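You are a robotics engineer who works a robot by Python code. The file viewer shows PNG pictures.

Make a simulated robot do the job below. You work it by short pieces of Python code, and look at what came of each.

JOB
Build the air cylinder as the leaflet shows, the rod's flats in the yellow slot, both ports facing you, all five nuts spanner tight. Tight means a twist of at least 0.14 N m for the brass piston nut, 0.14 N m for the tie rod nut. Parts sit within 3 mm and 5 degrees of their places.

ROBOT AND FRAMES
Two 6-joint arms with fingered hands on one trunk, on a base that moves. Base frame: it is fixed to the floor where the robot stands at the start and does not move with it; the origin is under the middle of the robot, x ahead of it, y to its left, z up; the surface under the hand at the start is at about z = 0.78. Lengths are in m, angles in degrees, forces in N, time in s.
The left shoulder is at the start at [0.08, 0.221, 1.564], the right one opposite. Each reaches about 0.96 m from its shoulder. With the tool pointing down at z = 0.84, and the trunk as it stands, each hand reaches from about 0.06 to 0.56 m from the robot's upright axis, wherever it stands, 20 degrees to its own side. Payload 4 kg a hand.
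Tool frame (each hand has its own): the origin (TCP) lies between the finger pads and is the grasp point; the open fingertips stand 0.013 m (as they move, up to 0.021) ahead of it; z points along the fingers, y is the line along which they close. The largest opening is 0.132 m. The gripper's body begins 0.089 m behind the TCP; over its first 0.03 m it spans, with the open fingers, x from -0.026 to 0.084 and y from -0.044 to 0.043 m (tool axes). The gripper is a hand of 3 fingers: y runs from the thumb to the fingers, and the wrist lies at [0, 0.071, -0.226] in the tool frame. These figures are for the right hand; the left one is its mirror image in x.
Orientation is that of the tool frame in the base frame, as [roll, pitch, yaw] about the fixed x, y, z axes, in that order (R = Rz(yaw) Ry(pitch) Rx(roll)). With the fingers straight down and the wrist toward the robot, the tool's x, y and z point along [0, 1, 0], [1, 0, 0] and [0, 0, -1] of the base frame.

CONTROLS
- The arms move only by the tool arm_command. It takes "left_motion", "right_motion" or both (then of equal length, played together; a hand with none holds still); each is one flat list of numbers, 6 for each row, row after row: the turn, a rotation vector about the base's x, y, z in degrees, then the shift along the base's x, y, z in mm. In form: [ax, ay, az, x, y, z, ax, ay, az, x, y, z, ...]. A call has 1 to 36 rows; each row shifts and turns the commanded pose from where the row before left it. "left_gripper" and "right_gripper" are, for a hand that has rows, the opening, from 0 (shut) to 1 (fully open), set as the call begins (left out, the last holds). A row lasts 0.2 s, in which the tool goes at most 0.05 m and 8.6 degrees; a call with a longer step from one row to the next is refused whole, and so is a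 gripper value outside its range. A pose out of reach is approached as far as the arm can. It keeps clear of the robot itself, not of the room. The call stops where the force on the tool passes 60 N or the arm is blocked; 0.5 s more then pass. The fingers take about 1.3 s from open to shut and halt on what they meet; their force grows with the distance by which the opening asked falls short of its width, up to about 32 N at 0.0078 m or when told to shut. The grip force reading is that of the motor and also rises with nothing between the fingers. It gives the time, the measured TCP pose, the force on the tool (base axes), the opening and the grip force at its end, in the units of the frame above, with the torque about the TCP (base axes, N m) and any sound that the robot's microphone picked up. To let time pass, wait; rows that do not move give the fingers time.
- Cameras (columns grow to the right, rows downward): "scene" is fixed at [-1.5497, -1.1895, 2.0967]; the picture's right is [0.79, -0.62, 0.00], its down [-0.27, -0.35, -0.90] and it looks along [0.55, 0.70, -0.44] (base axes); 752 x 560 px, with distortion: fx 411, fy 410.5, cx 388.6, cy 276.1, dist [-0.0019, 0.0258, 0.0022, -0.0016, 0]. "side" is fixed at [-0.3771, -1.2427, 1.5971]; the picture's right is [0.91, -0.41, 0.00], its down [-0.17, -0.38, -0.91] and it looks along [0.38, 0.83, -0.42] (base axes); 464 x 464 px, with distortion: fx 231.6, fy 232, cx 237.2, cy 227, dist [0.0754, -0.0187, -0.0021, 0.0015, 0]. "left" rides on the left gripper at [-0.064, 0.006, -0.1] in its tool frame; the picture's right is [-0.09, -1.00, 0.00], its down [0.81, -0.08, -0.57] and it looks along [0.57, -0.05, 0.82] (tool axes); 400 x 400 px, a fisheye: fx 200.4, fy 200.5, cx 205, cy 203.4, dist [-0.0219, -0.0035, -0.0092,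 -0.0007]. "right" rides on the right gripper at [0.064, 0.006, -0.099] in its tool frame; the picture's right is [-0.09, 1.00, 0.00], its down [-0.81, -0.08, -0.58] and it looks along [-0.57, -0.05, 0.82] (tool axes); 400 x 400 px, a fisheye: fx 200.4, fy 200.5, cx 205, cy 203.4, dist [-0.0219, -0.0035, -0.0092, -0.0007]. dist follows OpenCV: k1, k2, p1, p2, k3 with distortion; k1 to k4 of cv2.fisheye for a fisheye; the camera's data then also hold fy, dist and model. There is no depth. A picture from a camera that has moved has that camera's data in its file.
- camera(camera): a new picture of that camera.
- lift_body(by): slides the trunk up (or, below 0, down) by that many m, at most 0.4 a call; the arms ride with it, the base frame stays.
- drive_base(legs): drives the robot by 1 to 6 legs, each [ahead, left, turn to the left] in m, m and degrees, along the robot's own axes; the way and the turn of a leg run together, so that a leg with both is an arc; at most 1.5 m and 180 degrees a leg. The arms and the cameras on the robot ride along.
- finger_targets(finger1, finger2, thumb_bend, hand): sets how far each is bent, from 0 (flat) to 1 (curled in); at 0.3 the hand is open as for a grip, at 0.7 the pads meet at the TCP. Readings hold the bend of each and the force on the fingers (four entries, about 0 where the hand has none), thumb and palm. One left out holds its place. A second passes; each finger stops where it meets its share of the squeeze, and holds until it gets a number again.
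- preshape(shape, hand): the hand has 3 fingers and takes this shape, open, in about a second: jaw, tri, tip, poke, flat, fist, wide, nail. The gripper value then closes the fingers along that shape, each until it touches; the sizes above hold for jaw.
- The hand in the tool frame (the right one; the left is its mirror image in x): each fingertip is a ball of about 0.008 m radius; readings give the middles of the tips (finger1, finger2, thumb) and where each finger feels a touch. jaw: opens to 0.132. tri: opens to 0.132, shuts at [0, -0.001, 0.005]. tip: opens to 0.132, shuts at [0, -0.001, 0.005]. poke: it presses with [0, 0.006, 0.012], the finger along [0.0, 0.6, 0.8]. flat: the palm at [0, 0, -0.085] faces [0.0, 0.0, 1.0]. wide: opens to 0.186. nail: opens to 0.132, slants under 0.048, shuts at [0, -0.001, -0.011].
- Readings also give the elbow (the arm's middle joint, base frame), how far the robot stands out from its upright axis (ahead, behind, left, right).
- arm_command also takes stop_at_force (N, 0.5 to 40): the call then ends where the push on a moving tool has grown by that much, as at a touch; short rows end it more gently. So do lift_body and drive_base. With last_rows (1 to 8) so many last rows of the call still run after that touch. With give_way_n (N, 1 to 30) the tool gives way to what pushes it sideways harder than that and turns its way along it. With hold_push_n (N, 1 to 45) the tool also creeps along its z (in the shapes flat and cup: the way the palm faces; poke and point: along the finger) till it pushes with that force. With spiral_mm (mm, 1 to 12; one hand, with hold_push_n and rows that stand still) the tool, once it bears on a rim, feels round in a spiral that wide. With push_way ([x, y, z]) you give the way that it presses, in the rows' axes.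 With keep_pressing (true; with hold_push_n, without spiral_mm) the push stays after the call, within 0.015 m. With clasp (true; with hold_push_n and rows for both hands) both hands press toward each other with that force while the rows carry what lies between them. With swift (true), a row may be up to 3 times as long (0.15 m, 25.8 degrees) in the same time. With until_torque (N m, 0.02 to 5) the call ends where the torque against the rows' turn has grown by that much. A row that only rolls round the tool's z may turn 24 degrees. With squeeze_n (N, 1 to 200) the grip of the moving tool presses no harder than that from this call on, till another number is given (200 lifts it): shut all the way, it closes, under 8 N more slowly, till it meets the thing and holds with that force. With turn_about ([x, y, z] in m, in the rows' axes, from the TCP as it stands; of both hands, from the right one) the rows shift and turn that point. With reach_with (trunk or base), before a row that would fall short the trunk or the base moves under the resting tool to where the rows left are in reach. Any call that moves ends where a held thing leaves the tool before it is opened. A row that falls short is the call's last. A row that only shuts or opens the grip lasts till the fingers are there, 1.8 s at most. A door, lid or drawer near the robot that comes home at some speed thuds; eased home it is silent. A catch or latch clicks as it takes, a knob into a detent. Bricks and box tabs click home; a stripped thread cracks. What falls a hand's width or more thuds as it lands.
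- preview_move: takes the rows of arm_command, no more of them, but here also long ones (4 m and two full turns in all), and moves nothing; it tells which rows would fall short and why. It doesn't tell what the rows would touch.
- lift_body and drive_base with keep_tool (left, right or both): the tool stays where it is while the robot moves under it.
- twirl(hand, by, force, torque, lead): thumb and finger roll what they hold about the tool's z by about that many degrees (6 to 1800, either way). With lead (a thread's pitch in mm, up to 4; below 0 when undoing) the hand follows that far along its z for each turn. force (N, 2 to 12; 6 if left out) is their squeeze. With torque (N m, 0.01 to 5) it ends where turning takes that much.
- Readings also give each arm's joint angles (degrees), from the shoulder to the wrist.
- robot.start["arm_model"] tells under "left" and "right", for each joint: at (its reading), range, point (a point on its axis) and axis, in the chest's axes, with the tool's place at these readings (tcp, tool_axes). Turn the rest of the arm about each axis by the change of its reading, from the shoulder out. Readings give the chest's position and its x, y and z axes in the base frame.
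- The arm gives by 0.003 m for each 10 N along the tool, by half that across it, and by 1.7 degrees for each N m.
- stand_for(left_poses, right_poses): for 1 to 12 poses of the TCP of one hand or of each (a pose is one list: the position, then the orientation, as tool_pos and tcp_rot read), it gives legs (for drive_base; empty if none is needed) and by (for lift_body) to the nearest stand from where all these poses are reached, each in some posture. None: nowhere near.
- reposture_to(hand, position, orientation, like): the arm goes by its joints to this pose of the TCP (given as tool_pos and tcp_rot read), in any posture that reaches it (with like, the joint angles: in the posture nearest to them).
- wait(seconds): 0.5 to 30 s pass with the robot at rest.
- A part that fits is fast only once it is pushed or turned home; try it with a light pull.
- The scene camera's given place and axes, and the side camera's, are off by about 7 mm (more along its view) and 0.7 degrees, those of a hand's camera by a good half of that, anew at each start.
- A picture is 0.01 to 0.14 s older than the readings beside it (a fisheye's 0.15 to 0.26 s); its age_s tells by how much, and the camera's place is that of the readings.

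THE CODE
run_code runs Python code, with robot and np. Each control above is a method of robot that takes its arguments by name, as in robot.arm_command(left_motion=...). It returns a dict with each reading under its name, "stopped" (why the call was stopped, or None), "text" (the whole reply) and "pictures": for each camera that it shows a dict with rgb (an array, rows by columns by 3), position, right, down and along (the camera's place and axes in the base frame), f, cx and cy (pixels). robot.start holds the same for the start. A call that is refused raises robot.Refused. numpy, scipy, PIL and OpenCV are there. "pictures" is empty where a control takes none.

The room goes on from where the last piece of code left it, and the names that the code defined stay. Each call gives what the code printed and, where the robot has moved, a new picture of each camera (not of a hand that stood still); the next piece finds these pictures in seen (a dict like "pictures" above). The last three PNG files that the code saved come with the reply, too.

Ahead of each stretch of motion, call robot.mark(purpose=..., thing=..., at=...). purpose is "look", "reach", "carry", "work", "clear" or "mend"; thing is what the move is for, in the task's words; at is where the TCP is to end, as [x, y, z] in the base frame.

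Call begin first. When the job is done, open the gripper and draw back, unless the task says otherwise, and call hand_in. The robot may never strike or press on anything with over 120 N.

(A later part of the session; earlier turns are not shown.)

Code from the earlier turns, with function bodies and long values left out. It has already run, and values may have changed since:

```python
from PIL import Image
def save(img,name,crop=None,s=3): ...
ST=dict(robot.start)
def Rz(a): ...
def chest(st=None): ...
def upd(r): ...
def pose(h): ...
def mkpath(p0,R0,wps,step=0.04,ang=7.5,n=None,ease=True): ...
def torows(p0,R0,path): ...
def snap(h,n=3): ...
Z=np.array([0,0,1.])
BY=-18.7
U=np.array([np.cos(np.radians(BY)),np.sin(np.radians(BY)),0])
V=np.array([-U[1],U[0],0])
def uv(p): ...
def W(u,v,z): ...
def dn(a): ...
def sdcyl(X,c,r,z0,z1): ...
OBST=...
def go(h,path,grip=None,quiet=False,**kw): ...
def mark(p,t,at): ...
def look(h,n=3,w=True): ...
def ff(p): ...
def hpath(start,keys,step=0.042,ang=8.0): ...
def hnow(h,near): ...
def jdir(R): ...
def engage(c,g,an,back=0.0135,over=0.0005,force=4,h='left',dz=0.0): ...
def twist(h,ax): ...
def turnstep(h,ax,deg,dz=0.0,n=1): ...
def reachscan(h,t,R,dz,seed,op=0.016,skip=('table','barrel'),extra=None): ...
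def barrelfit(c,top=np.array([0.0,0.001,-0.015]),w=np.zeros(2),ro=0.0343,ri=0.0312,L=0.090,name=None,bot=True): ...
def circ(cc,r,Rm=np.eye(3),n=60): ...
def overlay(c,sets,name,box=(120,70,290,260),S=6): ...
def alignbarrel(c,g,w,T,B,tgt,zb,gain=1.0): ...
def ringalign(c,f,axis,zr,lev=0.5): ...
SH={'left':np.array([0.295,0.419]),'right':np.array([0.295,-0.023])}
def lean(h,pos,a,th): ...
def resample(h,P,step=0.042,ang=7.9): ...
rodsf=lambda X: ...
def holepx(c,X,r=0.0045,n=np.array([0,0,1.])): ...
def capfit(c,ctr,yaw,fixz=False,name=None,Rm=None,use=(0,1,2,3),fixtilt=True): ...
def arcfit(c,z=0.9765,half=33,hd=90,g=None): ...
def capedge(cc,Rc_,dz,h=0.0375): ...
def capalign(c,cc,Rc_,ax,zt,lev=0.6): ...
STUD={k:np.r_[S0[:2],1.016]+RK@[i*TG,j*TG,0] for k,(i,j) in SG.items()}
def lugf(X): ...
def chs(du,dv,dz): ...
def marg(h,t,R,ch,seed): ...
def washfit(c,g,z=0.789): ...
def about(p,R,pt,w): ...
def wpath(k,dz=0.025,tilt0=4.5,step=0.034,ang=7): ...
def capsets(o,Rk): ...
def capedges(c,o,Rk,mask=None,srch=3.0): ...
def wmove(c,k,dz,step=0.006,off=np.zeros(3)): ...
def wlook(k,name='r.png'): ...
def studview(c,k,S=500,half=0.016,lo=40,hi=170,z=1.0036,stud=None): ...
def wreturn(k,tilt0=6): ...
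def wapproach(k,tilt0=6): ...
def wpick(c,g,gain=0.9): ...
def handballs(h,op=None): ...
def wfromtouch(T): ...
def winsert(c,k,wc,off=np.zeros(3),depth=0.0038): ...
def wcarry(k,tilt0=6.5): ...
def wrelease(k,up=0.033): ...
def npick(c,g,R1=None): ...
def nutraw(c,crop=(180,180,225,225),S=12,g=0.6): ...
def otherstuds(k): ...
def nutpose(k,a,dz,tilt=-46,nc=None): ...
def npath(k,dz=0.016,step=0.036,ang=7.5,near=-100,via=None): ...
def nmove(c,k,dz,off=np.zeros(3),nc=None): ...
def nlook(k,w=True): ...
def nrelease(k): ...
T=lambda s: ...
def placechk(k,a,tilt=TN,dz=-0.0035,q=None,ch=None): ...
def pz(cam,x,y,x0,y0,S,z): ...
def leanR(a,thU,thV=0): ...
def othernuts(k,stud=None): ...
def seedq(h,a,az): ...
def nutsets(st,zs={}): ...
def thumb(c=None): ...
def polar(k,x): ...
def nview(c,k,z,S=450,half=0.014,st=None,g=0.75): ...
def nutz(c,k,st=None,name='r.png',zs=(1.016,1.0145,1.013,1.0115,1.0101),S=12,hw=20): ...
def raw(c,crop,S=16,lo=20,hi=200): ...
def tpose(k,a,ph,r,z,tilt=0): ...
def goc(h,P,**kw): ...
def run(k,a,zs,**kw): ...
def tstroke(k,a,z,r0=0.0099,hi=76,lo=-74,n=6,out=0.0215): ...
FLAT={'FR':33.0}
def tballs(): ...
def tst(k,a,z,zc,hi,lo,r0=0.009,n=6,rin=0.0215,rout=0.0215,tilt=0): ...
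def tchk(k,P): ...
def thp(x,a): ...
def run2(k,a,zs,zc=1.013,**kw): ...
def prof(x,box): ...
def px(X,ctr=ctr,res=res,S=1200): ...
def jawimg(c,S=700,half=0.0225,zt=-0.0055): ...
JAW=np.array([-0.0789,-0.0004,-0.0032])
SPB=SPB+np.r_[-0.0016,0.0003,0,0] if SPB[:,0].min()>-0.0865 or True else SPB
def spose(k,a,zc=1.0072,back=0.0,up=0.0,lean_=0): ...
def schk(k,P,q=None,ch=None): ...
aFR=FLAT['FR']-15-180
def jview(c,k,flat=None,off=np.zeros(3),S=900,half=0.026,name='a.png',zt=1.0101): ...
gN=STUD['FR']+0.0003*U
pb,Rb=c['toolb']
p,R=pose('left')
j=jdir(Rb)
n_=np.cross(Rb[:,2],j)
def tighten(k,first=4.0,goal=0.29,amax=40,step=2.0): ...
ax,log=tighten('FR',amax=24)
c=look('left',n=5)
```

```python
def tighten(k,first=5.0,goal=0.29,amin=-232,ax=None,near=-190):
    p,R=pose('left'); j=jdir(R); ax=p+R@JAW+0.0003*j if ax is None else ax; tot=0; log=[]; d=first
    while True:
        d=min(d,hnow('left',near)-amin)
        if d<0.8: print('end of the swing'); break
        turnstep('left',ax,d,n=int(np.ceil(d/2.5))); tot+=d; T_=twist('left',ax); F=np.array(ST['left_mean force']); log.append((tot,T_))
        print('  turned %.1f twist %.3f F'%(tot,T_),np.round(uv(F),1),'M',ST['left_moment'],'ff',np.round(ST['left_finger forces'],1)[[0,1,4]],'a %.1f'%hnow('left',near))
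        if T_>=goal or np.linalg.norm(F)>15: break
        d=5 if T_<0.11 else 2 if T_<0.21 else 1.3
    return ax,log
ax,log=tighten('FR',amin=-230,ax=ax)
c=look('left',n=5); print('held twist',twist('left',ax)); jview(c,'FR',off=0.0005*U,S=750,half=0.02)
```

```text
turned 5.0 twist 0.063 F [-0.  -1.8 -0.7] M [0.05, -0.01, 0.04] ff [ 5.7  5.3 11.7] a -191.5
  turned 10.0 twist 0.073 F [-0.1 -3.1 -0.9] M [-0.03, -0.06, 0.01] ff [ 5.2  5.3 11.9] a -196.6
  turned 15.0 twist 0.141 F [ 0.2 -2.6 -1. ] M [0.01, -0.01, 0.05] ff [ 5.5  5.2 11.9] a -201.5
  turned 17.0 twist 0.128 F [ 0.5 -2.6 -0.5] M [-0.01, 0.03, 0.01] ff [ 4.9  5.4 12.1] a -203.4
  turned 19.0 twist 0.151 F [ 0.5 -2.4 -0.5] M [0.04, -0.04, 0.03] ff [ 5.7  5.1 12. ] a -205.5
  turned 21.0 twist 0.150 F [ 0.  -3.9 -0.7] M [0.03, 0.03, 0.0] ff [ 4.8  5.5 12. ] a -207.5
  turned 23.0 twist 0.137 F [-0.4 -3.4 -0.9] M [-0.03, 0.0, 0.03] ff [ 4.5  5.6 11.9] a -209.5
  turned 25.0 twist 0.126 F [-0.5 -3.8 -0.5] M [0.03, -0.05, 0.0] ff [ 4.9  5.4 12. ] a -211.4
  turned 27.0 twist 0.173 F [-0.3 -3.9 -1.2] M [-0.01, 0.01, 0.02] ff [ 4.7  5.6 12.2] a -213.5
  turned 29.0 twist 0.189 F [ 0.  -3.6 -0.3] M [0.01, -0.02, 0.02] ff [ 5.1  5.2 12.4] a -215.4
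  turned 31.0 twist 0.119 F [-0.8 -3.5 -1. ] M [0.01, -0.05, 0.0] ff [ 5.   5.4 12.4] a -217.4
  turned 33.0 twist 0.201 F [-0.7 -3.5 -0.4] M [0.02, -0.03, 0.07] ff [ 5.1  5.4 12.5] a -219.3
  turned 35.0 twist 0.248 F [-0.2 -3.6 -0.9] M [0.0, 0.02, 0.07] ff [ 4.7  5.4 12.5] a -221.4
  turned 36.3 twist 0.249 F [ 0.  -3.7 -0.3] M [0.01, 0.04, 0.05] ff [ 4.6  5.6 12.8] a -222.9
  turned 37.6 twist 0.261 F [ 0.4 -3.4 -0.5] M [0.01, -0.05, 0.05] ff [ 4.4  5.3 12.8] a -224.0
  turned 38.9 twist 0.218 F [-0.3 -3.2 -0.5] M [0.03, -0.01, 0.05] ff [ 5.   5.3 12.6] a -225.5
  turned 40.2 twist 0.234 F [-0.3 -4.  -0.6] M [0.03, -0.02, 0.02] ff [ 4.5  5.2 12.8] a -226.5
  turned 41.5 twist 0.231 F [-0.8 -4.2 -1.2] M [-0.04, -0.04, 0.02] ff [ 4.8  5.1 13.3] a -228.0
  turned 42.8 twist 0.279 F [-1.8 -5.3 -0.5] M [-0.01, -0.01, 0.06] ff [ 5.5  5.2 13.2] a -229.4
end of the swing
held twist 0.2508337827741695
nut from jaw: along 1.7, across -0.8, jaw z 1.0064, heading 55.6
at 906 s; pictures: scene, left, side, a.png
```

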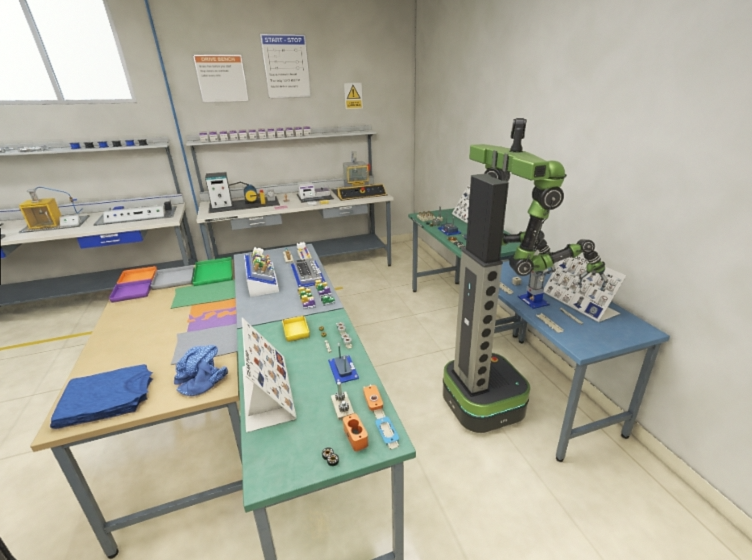

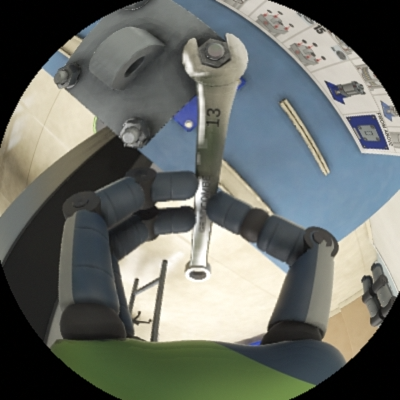

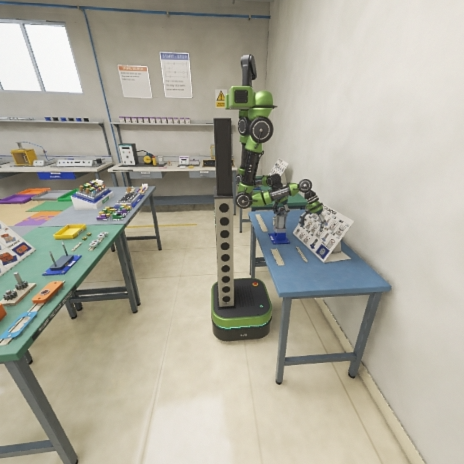

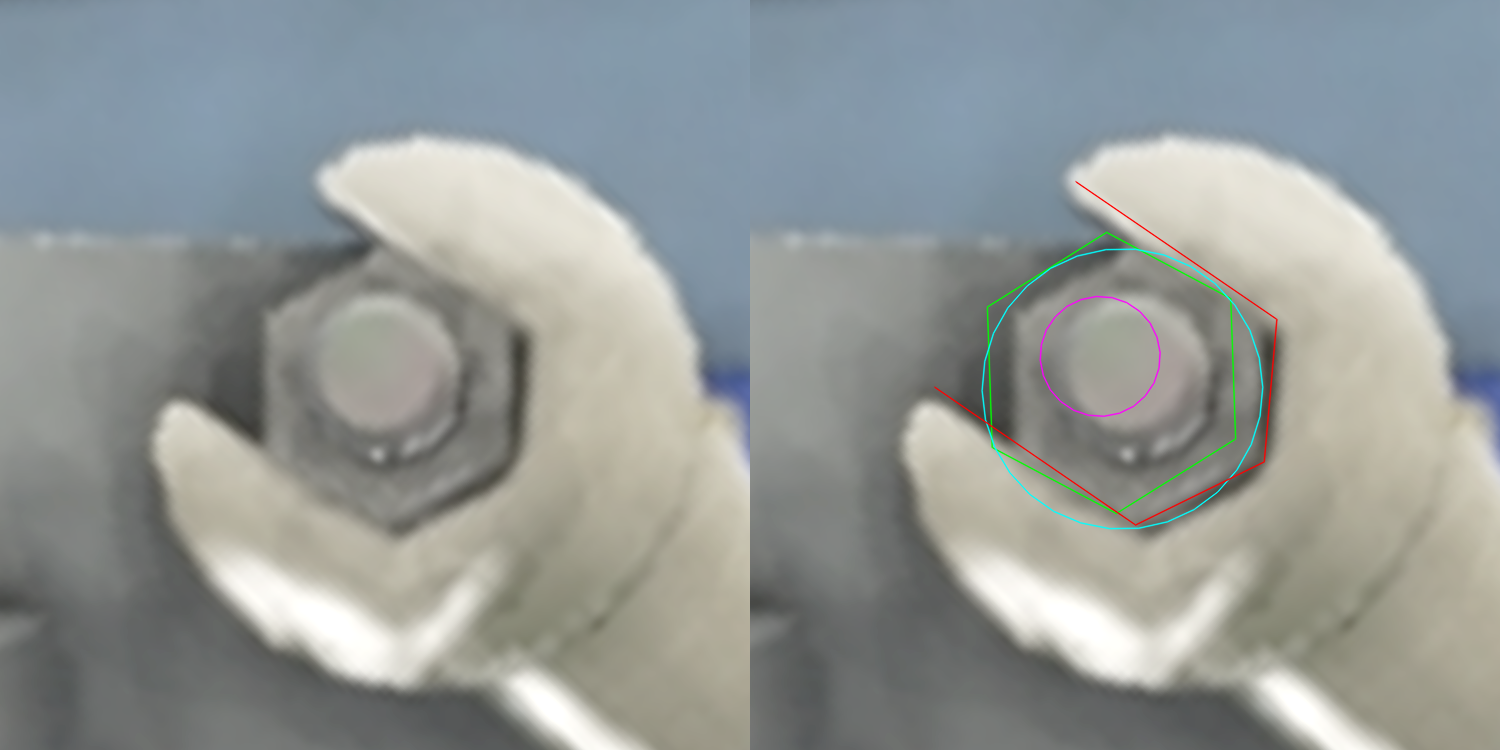

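```python
print('twist x4',[round(twist('left',ax),3)],ST['left_mean force'])
Xs=np.vstack([handballs('left',0.006),SPB])
def clr(k,a,back=0.0):
    t,Rr=spose(k,a,back=back); Xw=Xs[:,:3]@Rr.T+t
    return min((othernuts(k)(Xw)-Xs[:,3]).min(),(OBST['lug'](Xw)-Xs[:,3]).min(),(OBST['leaflet'](Xw)-Xs[:,3]).min())
for k in STUD: 
    g_=[a for a in range(-300,200,5) if clr(k,a)>0.002 and -270<=a<180]; print(k,[(a) for a in g_ if a-5 not in g_ or a+5 not in g_])
def swing(k,a0,a1,du,dv,dz):
    ch=chs(du,dv,dz); mm=99; q=None
    for a in np.linspace(a0,a1,4):
        t,Rr=spose(k,a); wv=uv(t+Rr@[0,0.071,-0.226])[:2]-SH['left']-[du,dv]; az=np.degrees(np.arctan2(wv[1],wv[0]))
        m,q=marg('left',t,Rr,ch,(seedq('left',a,az) if q is None else q))
        mm=min(mm,m)
        if m<0: break
    return mm
cz=chest()[0][2]; print(cz)
for dz in (0,1.585-cz):
  for du in (0,-0.1,-0.15,-0.2,-0.25,-0.3):
    for dv in (0,0.1,0.2,0.3):
        o=[swing('FL',-50,-120,du,dv,dz),swing('FL',70,0,du,dv,dz),swing('NL',90,20,du,dv,dz),swing('NL',150,80,du,dv,dz),swing('NR',77,7,du,dv,dz),swing('NR',-163,-233,du,dv,dz),swing('FR',-166,-186,du,dv,dz)]
        if max(o[:2])>0: print('dz %.2f du %.2f dv %.2f'%(dz,du,dv),o)
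```

```text
twist x4 [np.float64(0.251)] [-3.89, -3.96, -1.01]
NL [-270, -200, -60, 160]
NR [-270, -110, 30, 175]
FL [-150, 70]
FR [-240, -20, 120, 175]
1.5358
dz 0.00 du -0.25 dv 0.20 [-99, 2, -99, -99, -99, -99, -99]
dz 0.05 du 0.00 dv 0.30 [-99, 1, 8, -99, 11, -99, -99]
dz 0.05 du -0.10 dv 0.30 [-99, 4, 11, -99, 11, -99, -99]
dz 0.05 du -0.15 dv 0.30 [-99, 13, 11, -99, 15, -99, -99]
dz 0.05 du -0.20 dv 0.20 [-99, 1, 1, -99, 3, -99, -99]
at 906 s; pictures: none, as the robot has not moved
```

```python
def jpose(x,a): R=dn(a); return (np.array(x)-R@JAW,R)
def release(k,ease=3.5,back=0.017):
    p,R=pose('left'); ax=p+R@JAW; p1=ax+Rz(ease)@(p-ax); R1=Rz(ease)@R; j=jdir(R1); j[2]=0
    Fm=np.array(ST['left_mean force'])
    return [(ax+Rz(ease/2)@(p-ax),Rz(ease/2)@R),(p1-0.0005*j,R1)]+[(p1-b*j+0.0005*Z,R1) for b in (0.004,0.009,back)]
def jpath2(start,keys,step=0.012,ang=7.0):
    "smooth path of the jaw: keys (jaw position, heading)"
    K=[start]+keys; P=hpath(K[0],K[1:],step=step,ang=ang); return [(x-R@JAW,R) for x,R in P]
def heads(P,k=None):
    "least gap in mm between the spanner's head and the nuts, per row"
    out=[]
    for p,R in P:
        j=jdir(R); n=np.cross(R[:,2],j); jw=p+R@JAW; th=np.radians(np.linspace(48,312,30))
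        X=np.vstack([jw-0.0012*j+0.0148*(np.cos(th)[:,None]*j+np.sin(th)[:,None]*n),[jw+0.0094*j+s*0.007*n for s in(1,-1)]])-0.0028*Z
        out.append(round(1000*float(min([sdcyl(X,STUD[q][:2],0.0075,0.99,1.0101).min() for q in STUD if q!=k]+[sdcyl(X,STUD[q][:2],0.004,0.99,1.016).min() for q in STUD if q!=k]+[OBST['lug'](X).min()])),1))
    return out
P1=release('FR'); a1_=hnow('left',-229)+3.5; x1=P1[-1][0]+P1[-1][1]@JAW; aNR=FLAT['NR']-15-180
tA,RA=spose('NR',aNR,back=0.0165,up=0.001); xA=tA+RA@JAW
P2=jpath2((x1,a1_),[(0.5*(x1+xA)-0.014*V+0.003*Z,0.5*(a1_+aNR)),(xA,aNR)])
print(heads(P2)); schk('NR',P1[-1:]+P2)
mark('clear','spanner',P1[-1][0]); r=go('left',P1,stop_at_force=9); print(ST['left_force'])
if not r.get('stopped'):
    mark('carry','spanner',spose('NR',aNR)[0]); r=go('left',P2)
c=look('left',n=5); jview(c,'NR',S=750)
Image.fromarray(np.hstack([nview(c,k_,1.0101,S=500,st=STUD) for k_ in ('FR','NR')])).save('l.png')
```

```text
[7.8, 11.1, 14.3, 16.3, 18.5, 17.5, 14.8, 11.0, 6.6, 2.5]
left 11 rows; ikerr 0.0 jump 8 margin 11 [ -68    3    0  105  -40 -100 -105] {'lug': (0.019, 10), 'right hand': (-0.005, 9)}
   other nuts -6.3 cap -7.7
t=907.8 stopped=None
 left pos=[0.4776, -0.0608, 1.0046] rot=[179.6, -0.3, -154.8] F=[0.2, 0.3, 0.1] M=[-0.01, -0.01, 0.0] open=0.0054 grip=13.5 q=[-65.5, -11.7, 0.0, 119.5, -12.9, -70.2, -160.1]
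[0.2, 0.3, 0.1]
t=910.3 stopped=None
 left pos=[0.5068, -0.0938, 1.004] rot=[-179.9, 0.3, -91.4] F=[0.5, 0.8, -0.6] M=[-0.02, 0.01, 0.04] open=0.0054 grip=14.2 q=[-68.8, 2.7, 0.0, 104.7, -41.0, -100.9, -104.4]
nut from jaw: along 16.6, across 0.8, jaw z 1.0089, heading 122.3
at 911 s; pictures: scene, left, side, a.png, l.png
```

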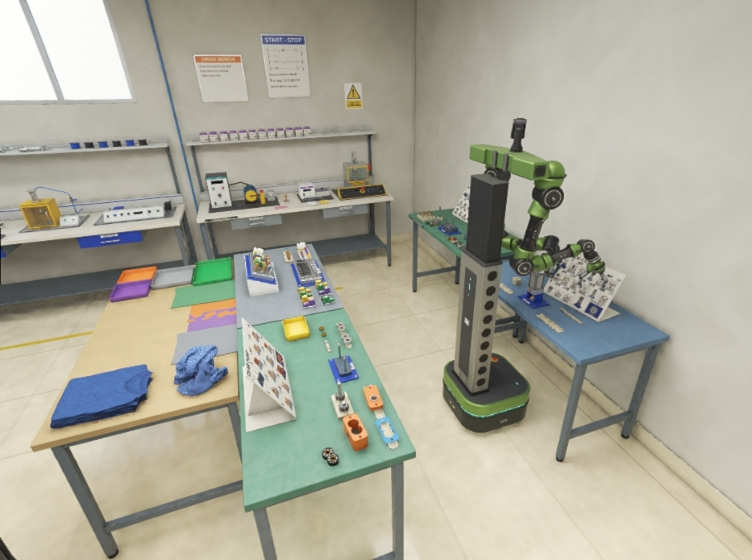

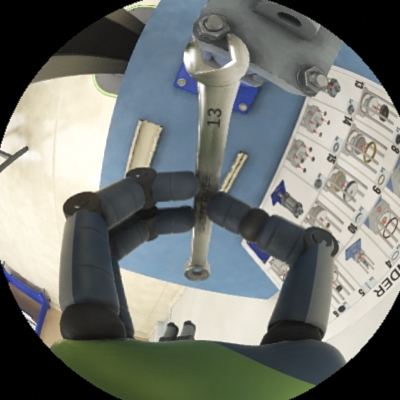

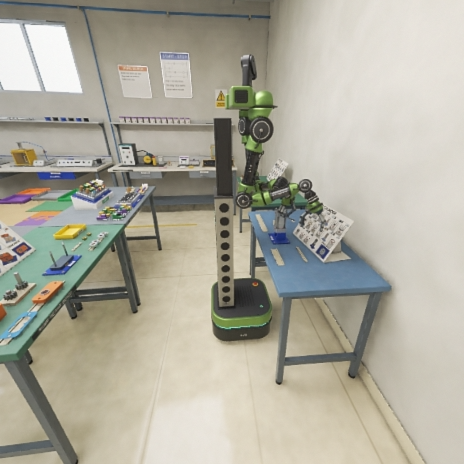

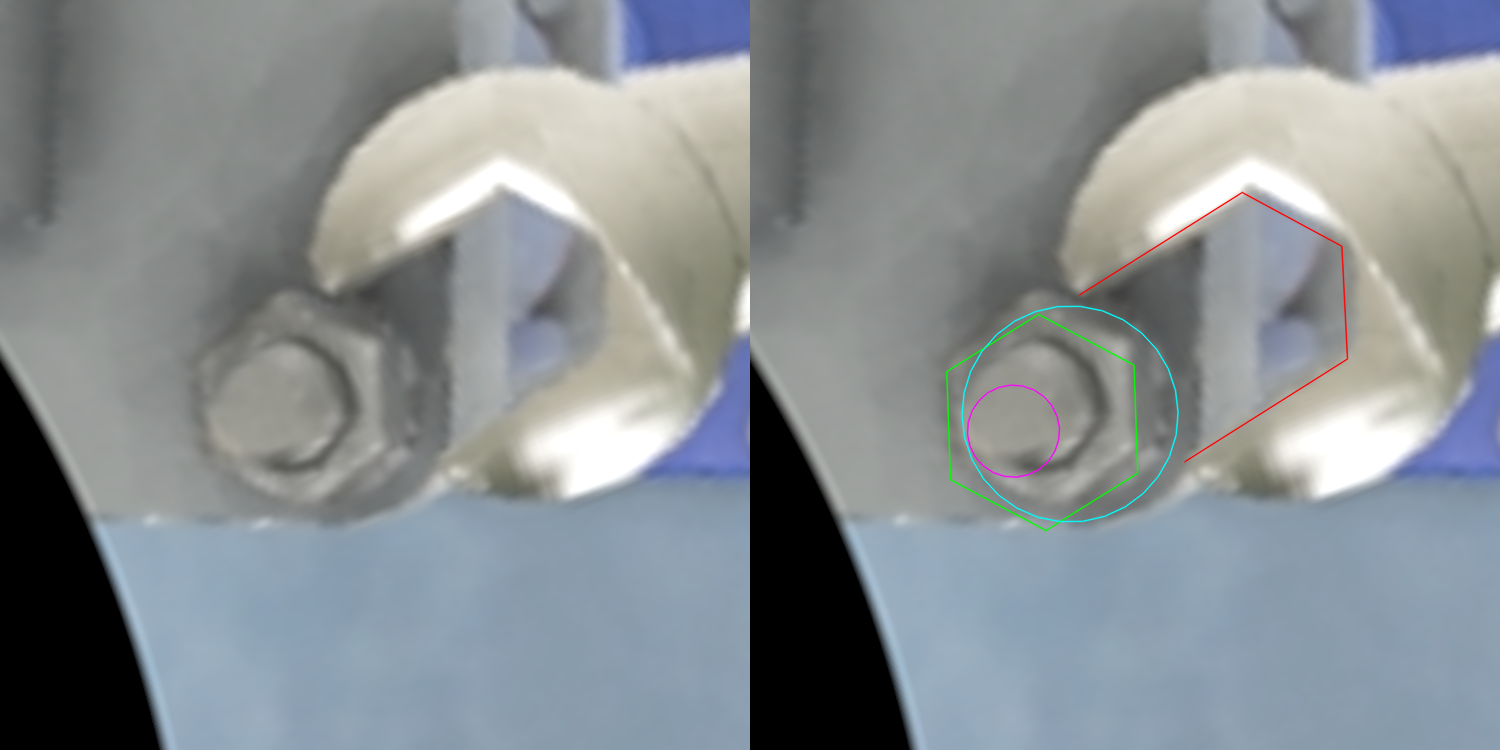

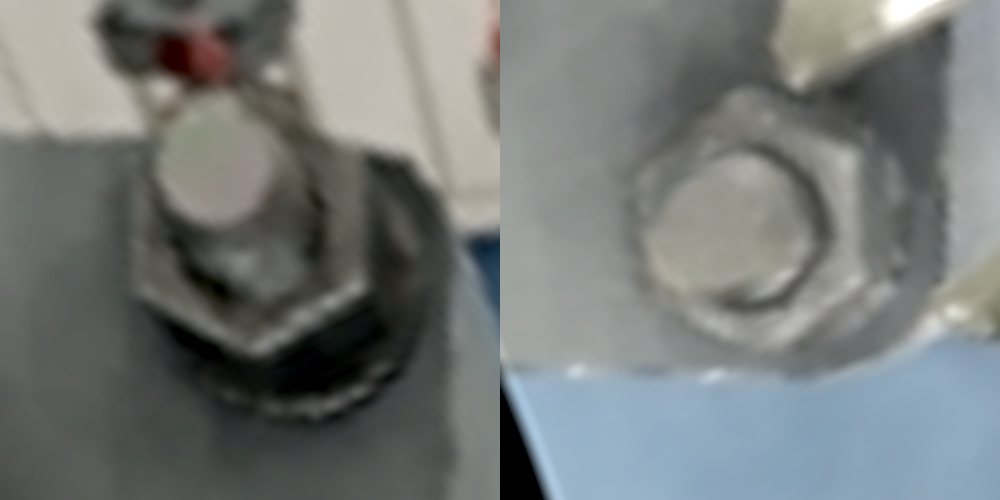

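```python
FLAT['FR']=30.0; FLAT['NR']=33.0
mark('work','tie rod nut',spose('NR',aNR)[0])
offN=0.0014*U+0.0001*V; r=engage(c,STUD['NR']+offN,FLAT['NR']+BY,back=0.0146,over=0.0,dz=-0.0015,force=6)
c=look('left',n=5); print(uv(ST['left_mean force']),ST['left_moment']); jview(c,'NR',off=offN,S=750,half=0.02)
```

```text
turn 0.7 move [-0.0058  0.0148 -0.0015]
t=913.2 stopped=None
 left pos=[0.5064, -0.0767, 1.0034] rot=[-179.9, 0.4, -91.0] F=[-0.2, 0.1, 0.3] M=[-0.01, -0.01, -0.06] open=0.0054 grip=14.4 q=[-68.9, 0.4, 0.0, 107.2, -41.1, -101.5, -104.1]
[ 0.2133  0.3678 -0.9   ] [0.01, -0.01, 0.0]
nut from jaw: along 0.2, across 0.6, jaw z 1.0070, heading 122.7
at 914 s; pictures: scene, left, side, a.png
```

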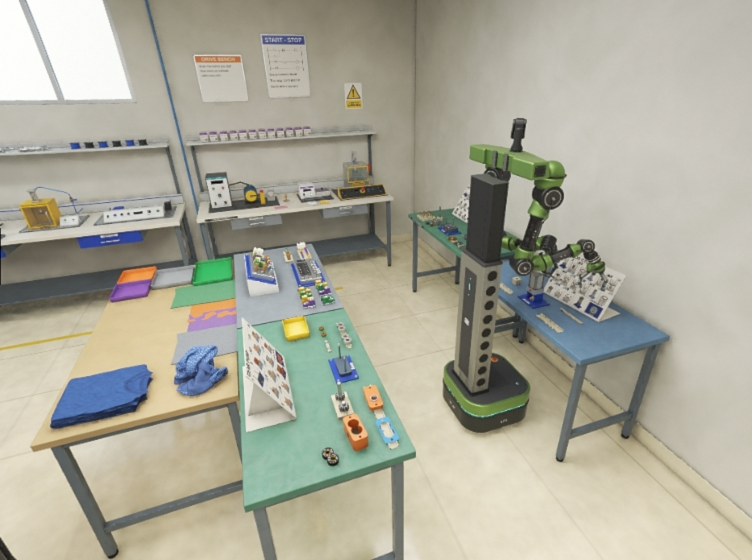

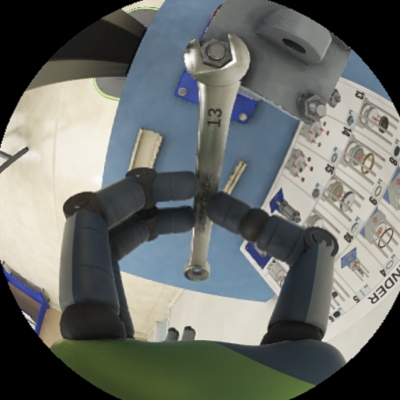

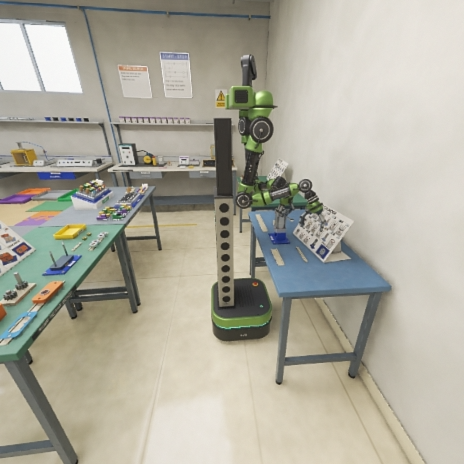

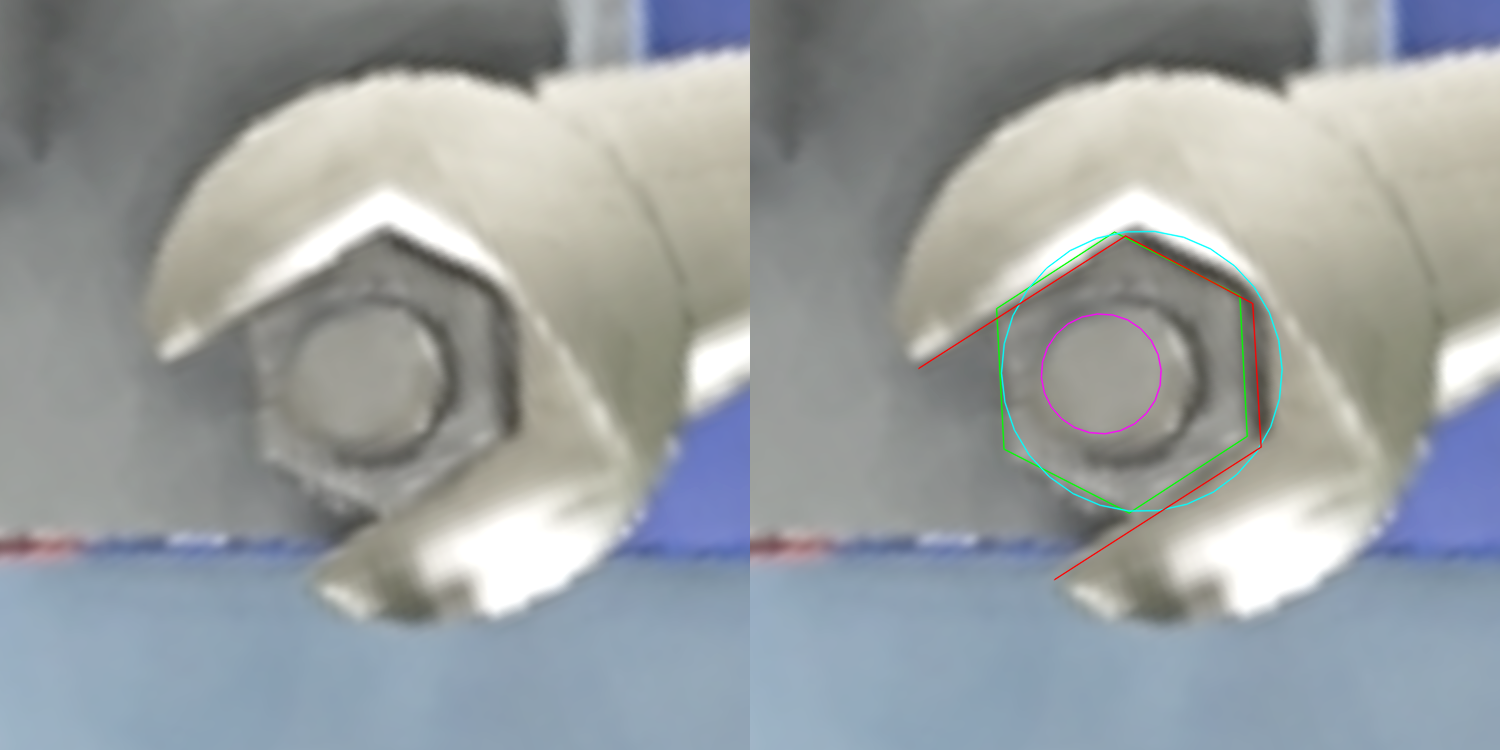

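```python
def tighten(k,amin,near,first=24.0,goal=0.26):
    p,R=pose('left'); ax=p+R@JAW; tot=0; log=[]; d=first
    while True:
        d=min(d,hnow('left',near)-amin)
        if d<0.9: print('end of the swing'); break
        p,R=pose('left'); ax=0.5*ax+0.5*(p+R@JAW); n=int(np.ceil(d/3.5))
        P=[(ax+Rz(-d*i/n)@(p-ax),Rz(-d*i/n)@R) for i in range(1,n+1)]
        t=robot.preview_move(left_motion=torows(p,R,P))['text']
        if not t.startswith('every'): print('NOT MOVED',t); break
        r=go('left',P+[P[-1]]*4,quiet=True,stop_at_force=10)
        tot+=d; T_=twist('left',ax); F=np.array(ST['left_mean force']); log.append((tot,T_))
        print('  turned %.1f twist %.3f F'%(tot,T_),np.round(uv(F),1),'M',ST['left_moment'],'ff',np.round(ST['left_finger forces'],1)[[0,1,4]],'a %.1f'%hnow('left',near))
        if T_>=goal or np.linalg.norm(F)>15 or r.get('stopped'): break
        d=float(np.clip((goal+0.02-T_)/0.005*0.55,3,20))
    return ax,log
ax,log=tighten('NR',-238,-200)
c=look('left',n=5); print('held twist',twist('left',ax)); jview(c,'NR',off=0.0005*U,S=750,half=0.02)
```

```text
turned 24.0 twist 0.017 F [ 0.3 -3.  -0.6] M [0.04, -0.05, -0.03] ff [ 5.5  5.6 12.4] a -186.1
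  turned 44.0 twist 0.079 F [-0.3 -3.5 -0.6] M [0.02, -0.04, -0.02] ff [ 5.1  5.5 12.6] a -206.2
  turned 64.0 twist 0.172 F [-1.3 -4.1 -0.8] M [0.02, 0.02, 0.01] ff [ 5.4  5.1 12.6] a -226.0
  turned 75.9 twist 0.203 F [-2.1 -4.5 -0.6] M [-0.01, -0.04, -0.01] ff [ 4.8  5.1 13. ] a -237.8
end of the swing
held twist 0.13070805739186894
nut from jaw: along 1.7, across 1.2, jaw z 1.0068, heading 47.2
at 923 s; pictures: scene, left, side, a.png
```

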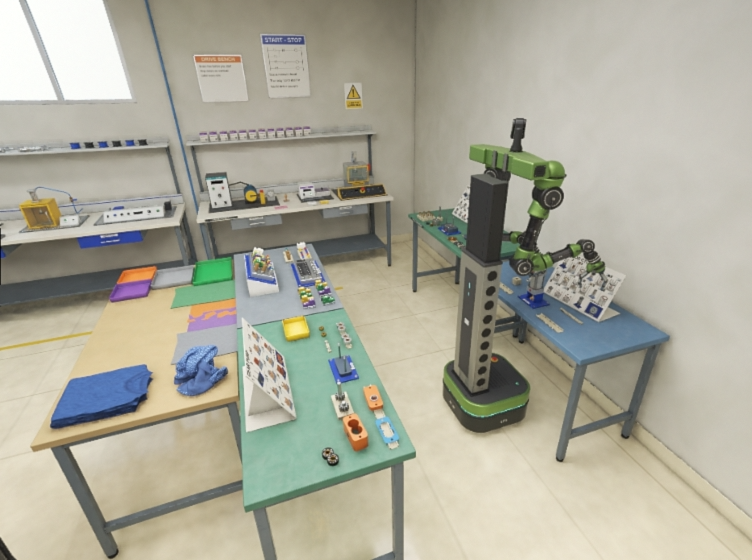

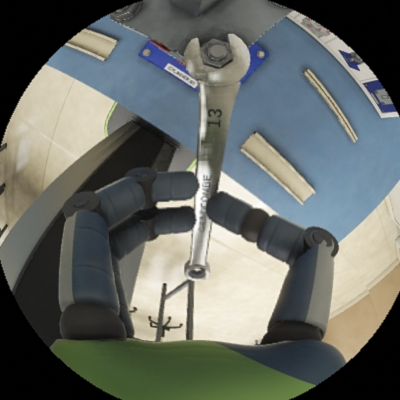

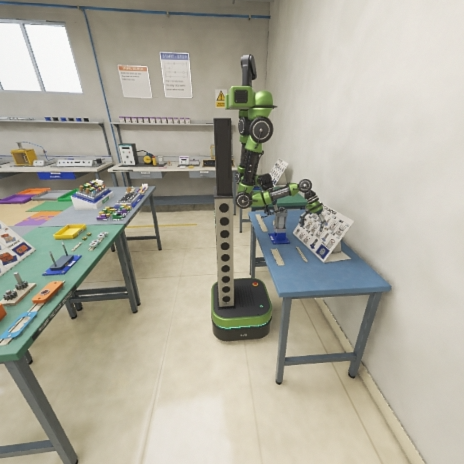

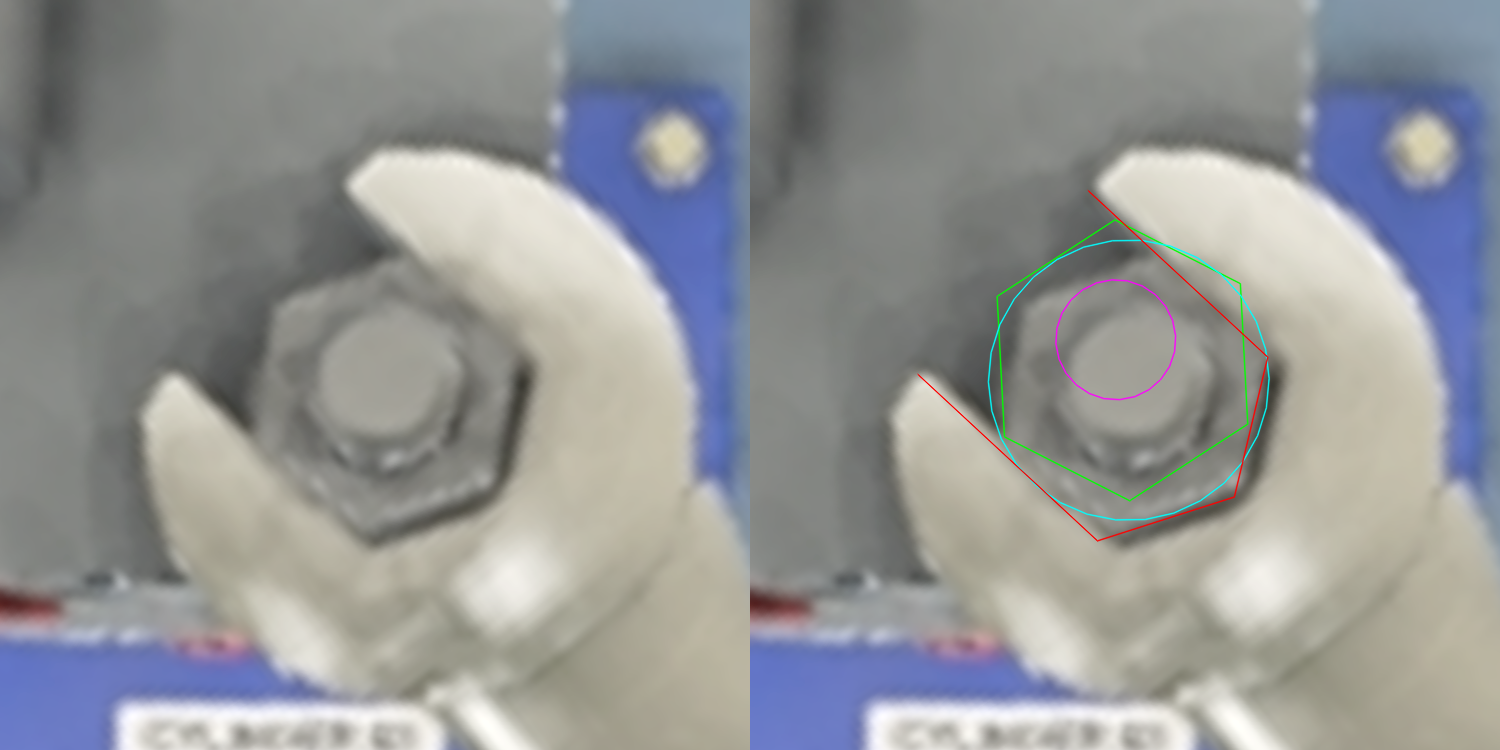

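```python
def twavg(ax,n=12):
    F=[];M=[]
    for i in range(n):
        upd(robot.camera(camera='side')); F.append(ST['left_force']); M.append(ST['left_moment'])
    p,R=pose('left'); F=np.array(F); M=np.array(M); T_=M[:,2]+np.cross(p-ax,F)[:,2]; return round(T_.mean(),3),round(T_.std(),3),np.round(uv(F.mean(0)),2),np.round(M.mean(0),3)
print(twavg(ax),ST['clock'])
print(uv(np.r_[ST['robot x, y, heading'][:2],0]),ST['robot x, y, heading'],ST['stands out'],ST['trunk travel left (down, up)'])
cs=snap('scene',3); cd=snap('side',3); save(cd['rgb'],'l.png',(190,170,330,350),6); save(cs['rgb'],'a.png',(390,190,600,450),5)
```

```text
(np.float64(0.141), np.float64(0.0), array([-2.83, -4.44,  0.  ]), array([-0.01, -0.05, -0.04])) 922.8
[0.222  0.1998 0.    ] [0.2743, 0.1181, -18.8] [0.433, 0.29, 0.382, 0.4] [-0.79, 0.05]
at 923 s; pictures: l.png, a.png
```

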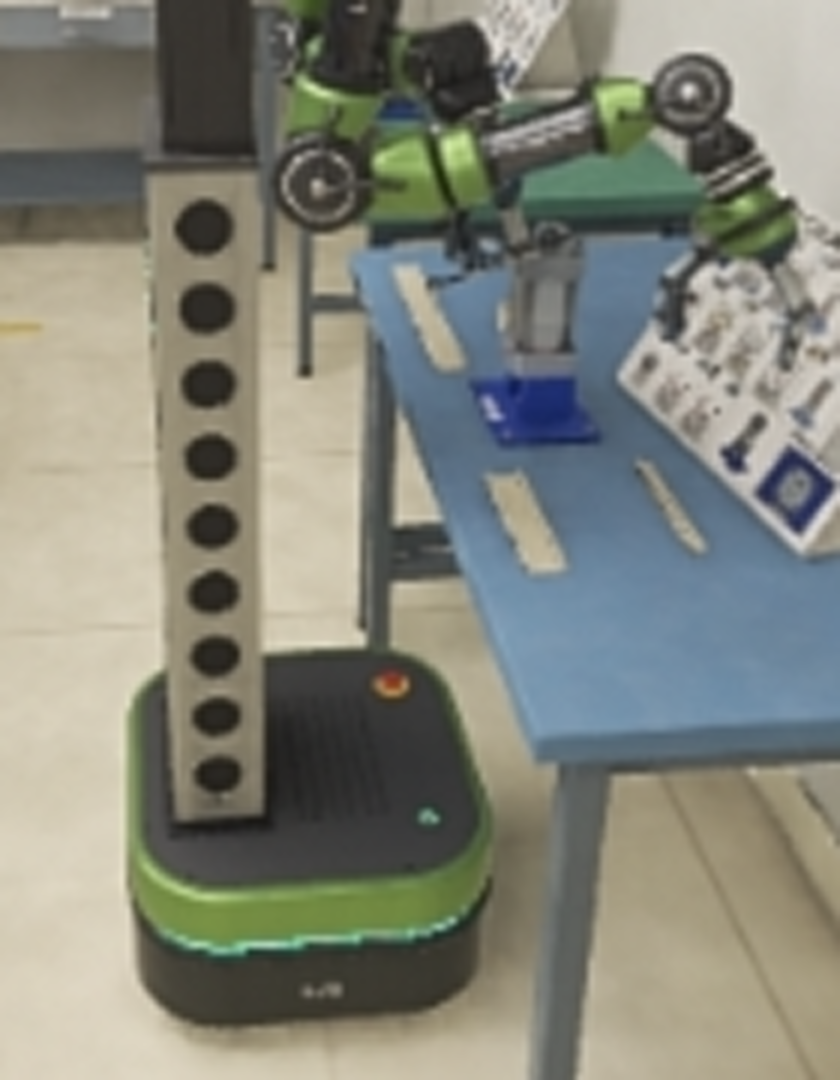

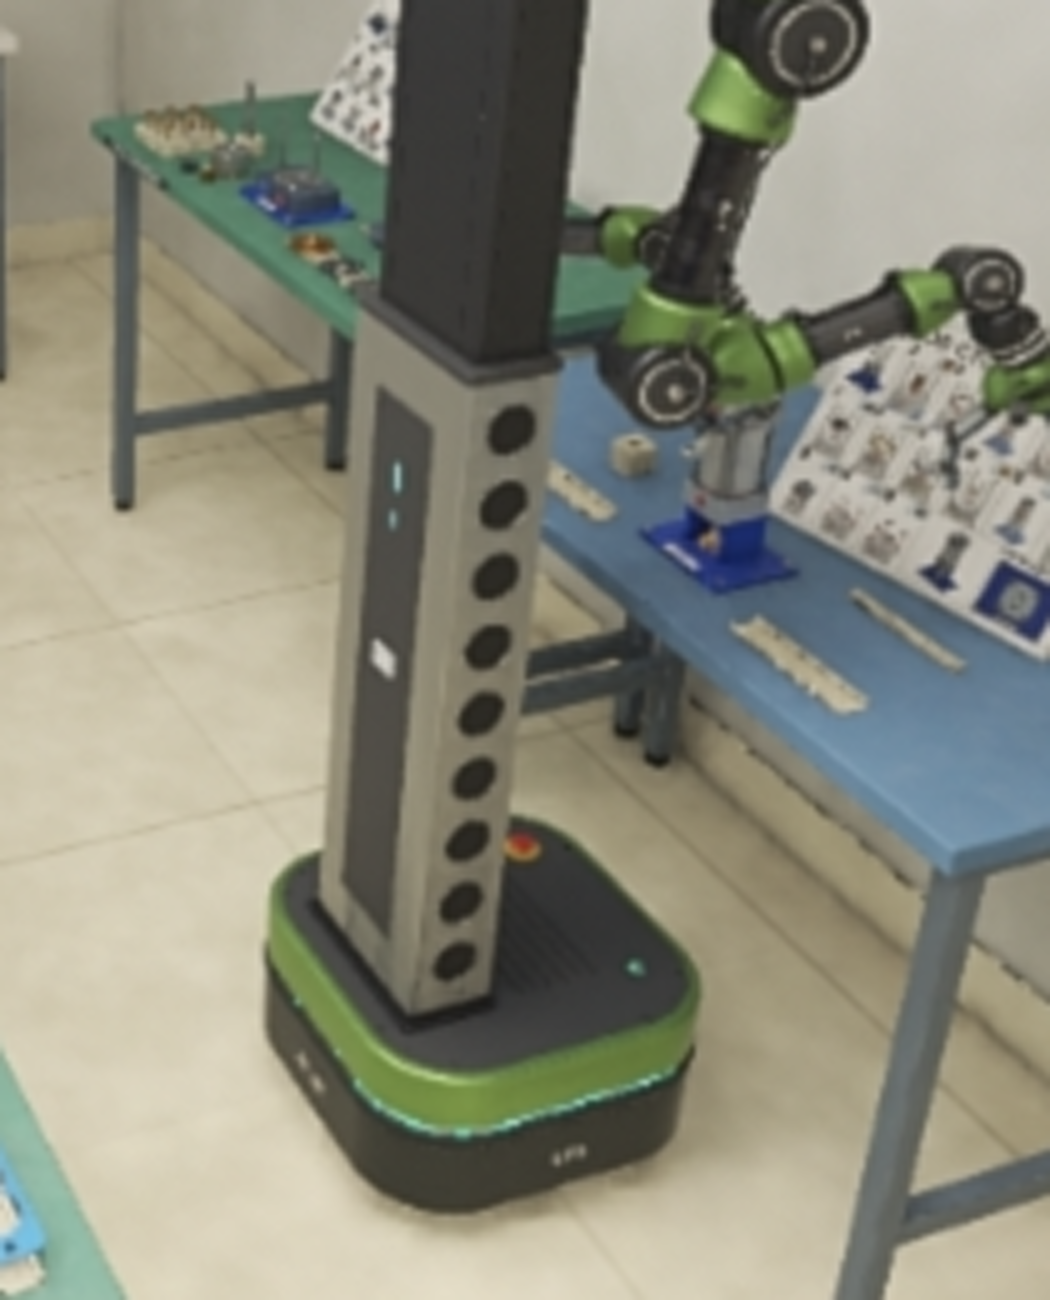

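```python
for nm,x,y,z in (('rear',130,870,0.2),('front',492,820,0.2),('left',330,652,0.25),('right',320,1022,0.0),('bench left near corner',352,255,0.78),('green corner',368,205,0.86)):
    print(nm,pz(cd,x,y,190,170,6,z))
CH0=chest(); B0=np.r_[ST['robot x, y, heading'][:2],0]
def chb(bu,bv,psi,zc):
    Rr=Rz(psi); o=W(bu,bv,0)+Rr@(np.array(CH0[0])-B0); o[2]=zc; return (o,Rr@CH0[1])
def shoulder(ch): return uv(ch[0]+ch[1]@[0.0742,0.2197,0])[:2]
def swing2(k,a0,a1,ch,psi):
    mm=99; q=None
    for a in np.linspace(a0,a1,4):
        t,Rr=spose(k,a); wv=uv(t+Rr@[0,0.071,-0.226])[:2]-shoulder(ch); az=np.degrees(np.arctan2(wv[1],wv[0]))
        s=seedq('left',a,az); s[0]-=psi; s[3]=70; s[1]=20; s[4]=-s[4]*3
        m,q=marg('left',t,Rr,ch,s if q is None else q); mm=min(mm,m)
        if m<0: break
    return mm
for su,sv in ((0.295,0.72),(0.295,0.76),(0.295,0.80),(0.25,0.72),(0.25,0.76),(0.2,0.70),(0.2,0.74),(0.15,0.68),(0.15,0.72)):
    psi=-15; rel=Rz(psi)@[0.0742,0.2197,0]; bu,bv=su-rel[0],sv-rel[1]
    for zc in (1.536,1.583):
        ch=chb(bu,bv,psi,zc); o=[swing2('NL',92,8,ch,psi),swing2('FL',72,-8,ch,psi),swing2('NR',68,35,ch,psi),swing2('FR',137,120,ch,psi)]
        zz=[z for z in np.arange(1.55,1.2,-0.02) if marg('left',W(0.6975,0.44,0.778),dn(1.8),chb(bu,bv,psi,z),[0,30,0,40,0,-100,20])[0]>3] if zc<1.54 else []
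        print('shoulder',su,sv,'base %.3f %.3f'%(bu,bv),zc,o,'put back at chest',np.round(zz[:1],2))
```

```text
rear [-0.023  0.094  0.2  ]
front [0.47  0.134 0.2  ]
left [0.289 0.456 0.25 ]
right [0.219 0.007 0.   ]
bench left near corner [0.362 0.789 0.78 ]
green corner [0.388 0.802 0.86 ]
shoulder 0.295 0.72 base 0.166 0.527 1.536 [0, -99, 22, 10] put back at chest [1.47]
shoulder 0.295 0.72 base 0.166 0.527 1.583 [5, -99, 28, 12] put back at chest []
shoulder 0.295 0.76 base 0.166 0.567 1.536 [3, -99, 26, 12] put back at chest [1.43]
shoulder 0.295 0.76 base 0.166 0.567 1.583 [4, 2, 32, 15] put back at chest []
shoulder 0.295 0.8 base 0.166 0.607 1.536 [3, 0, 30, -99] put back at chest [1.41]
shoulder 0.295 0.8 base 0.166 0.607 1.583 [4, 9, 36, -99] put back at chest []
shoulder 0.25 0.72 base 0.121 0.527 1.536 [-99, -99, 20, 5] put back at chest [1.41]
shoulder 0.25 0.72 base 0.121 0.527 1.583 [4, -99, 26, 7] put back at chest []
shoulder 0.25 0.76 base 0.121 0.567 1.536 [2, -99, 24, 8] put back at chest [1.39]
shoulder 0.25 0.76 base 0.121 0.567 1.583 [8, 4, 30, -99] put back at chest []
shoulder 0.2 0.7 base 0.071 0.507 1.536 [-99, -99, 17, -99] put back at chest []
shoulder 0.2 0.7 base 0.071 0.507 1.583 [2, -99, 23, 0] put back at chest []
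shoulder 0.2 0.74 base 0.071 0.547 1.536 [-99, -99, 21, 1] put back at chest [1.33]
shoulder 0.2 0.74 base 0.071 0.547 1.583 [6, 7, 27, 3] put back at chest []
shoulder 0.15 0.68 base 0.021 0.487 1.536 [-99, -99, 15, -99] put back at chest [1.29]
shoulder 0.15 0.68 base 0.021 0.487 1.583 [1, 2, 21, -99] put back at chest []
shoulder 0.15 0.72 base 0.021 0.527 1.536 [-99, 0, 19, -99] put back at chest []
shoulder 0.15 0.72 base 0.021 0.527 1.583 [5, -99, 25, -99] put back at chest []
at 923 s; pictures: none, as the robot has not moved
```

```python
def legclr(bu,bv,psi):
    out=[]
    for leg in ((0.412,0.745),(0.43,0.85)):
        d=Rz(-psi)@np.r_[leg[0]-bu,leg[1]-bv,0]; q=np.abs(d[:2])-(0.255-0.11); out.append(np.linalg.norm(np.maximum(q,0))+min(q.max(),0)-0.11-0.025)
    return round(min(out),3)
def swing3(k,a0,a1,ch,psi):
    Q=[]; q=None
    for a in np.linspace(a0,a1,4):
        t,Rr=spose(k,a); wv=uv(t+Rr@[0,0.071,-0.226])[:2]-shoulder(ch); az=np.degrees(np.arctan2(wv[1],wv[0]))
        s=[az-psi,35,0,60,40,-100,80] if q is None else q
        m,q=marg('left',t,Rr,ch,s)
        if m<0: return None
        Q.append(q)
    Q=np.array(Q); return int(115+Q[:,5].min()),int(Q[:,3].min())
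for su,sv in ((0.27,0.79),(0.25,0.78),(0.25,0.80),(0.22,0.76),(0.22,0.78),(0.2,0.74),(0.2,0.76),(0.17,0.72),(0.17,0.74),(0.14,0.70)):
    for psi in (-30,):
        rel=Rz(psi)@[0.0742,0.2197,0]; bu,bv=su-rel[0],sv-rel[1]; ch=chb(bu,bv,psi,1.583)
        zz=[z for z in np.arange(1.5,1.15,-0.02) if marg('left',W(0.6975,0.44,0.778),dn(-10),chb(bu,bv,psi,z),[0,30,0,40,10,-100,20])[0]>3]
        print(su,sv,'base %.3f %.3f'%(bu,bv),'leg',legclr(bu,bv,psi),[swing3('NL',92,20,ch,psi),swing3('FL',72,0,ch,psi),swing3('NR',68,35,ch,psi),swing3('FR',137,120,ch,psi)],np.round(zz,2))
```

```text
0.27 0.79 base 0.096 0.637 leg -0.005 [(18, 67), (9, 44), (34, 56), None] [1.38]
0.25 0.78 base 0.076 0.627 leg 0.018 [(17, 66), (9, 42), (32, 57), None] [1.36]
0.25 0.8 base 0.076 0.647 leg 0.01 [(19, 61), (13, 32), (35, 50), None] [1.34]
0.22 0.76 base 0.046 0.607 leg 0.053 [(14, 67), (8, 40), (30, 58), None] []
0.22 0.78 base 0.046 0.627 leg 0.045 [(16, 62), (12, 30), (32, 51), None] []
0.2 0.74 base 0.026 0.587 leg 0.08 [(12, 68), (6, 41), (27, 60), None] [1.32]
0.2 0.76 base 0.026 0.607 leg 0.071 [(14, 63), (10, 32), (29, 54), None] [1.3]
0.17 0.72 base -0.004 0.567 leg 0.116 [(10, 67), (6, 37), (25, 60), None] []
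0.17 0.74 base -0.004 0.587 leg 0.107 [(12, 62), (11, 26), (27, 55), None] []
0.14 0.7 base -0.034 0.547 leg 0.152 [(8, 65), (7, 31), (22, 59), None] []
at 923 s; pictures: none, as the robot has not moved
```

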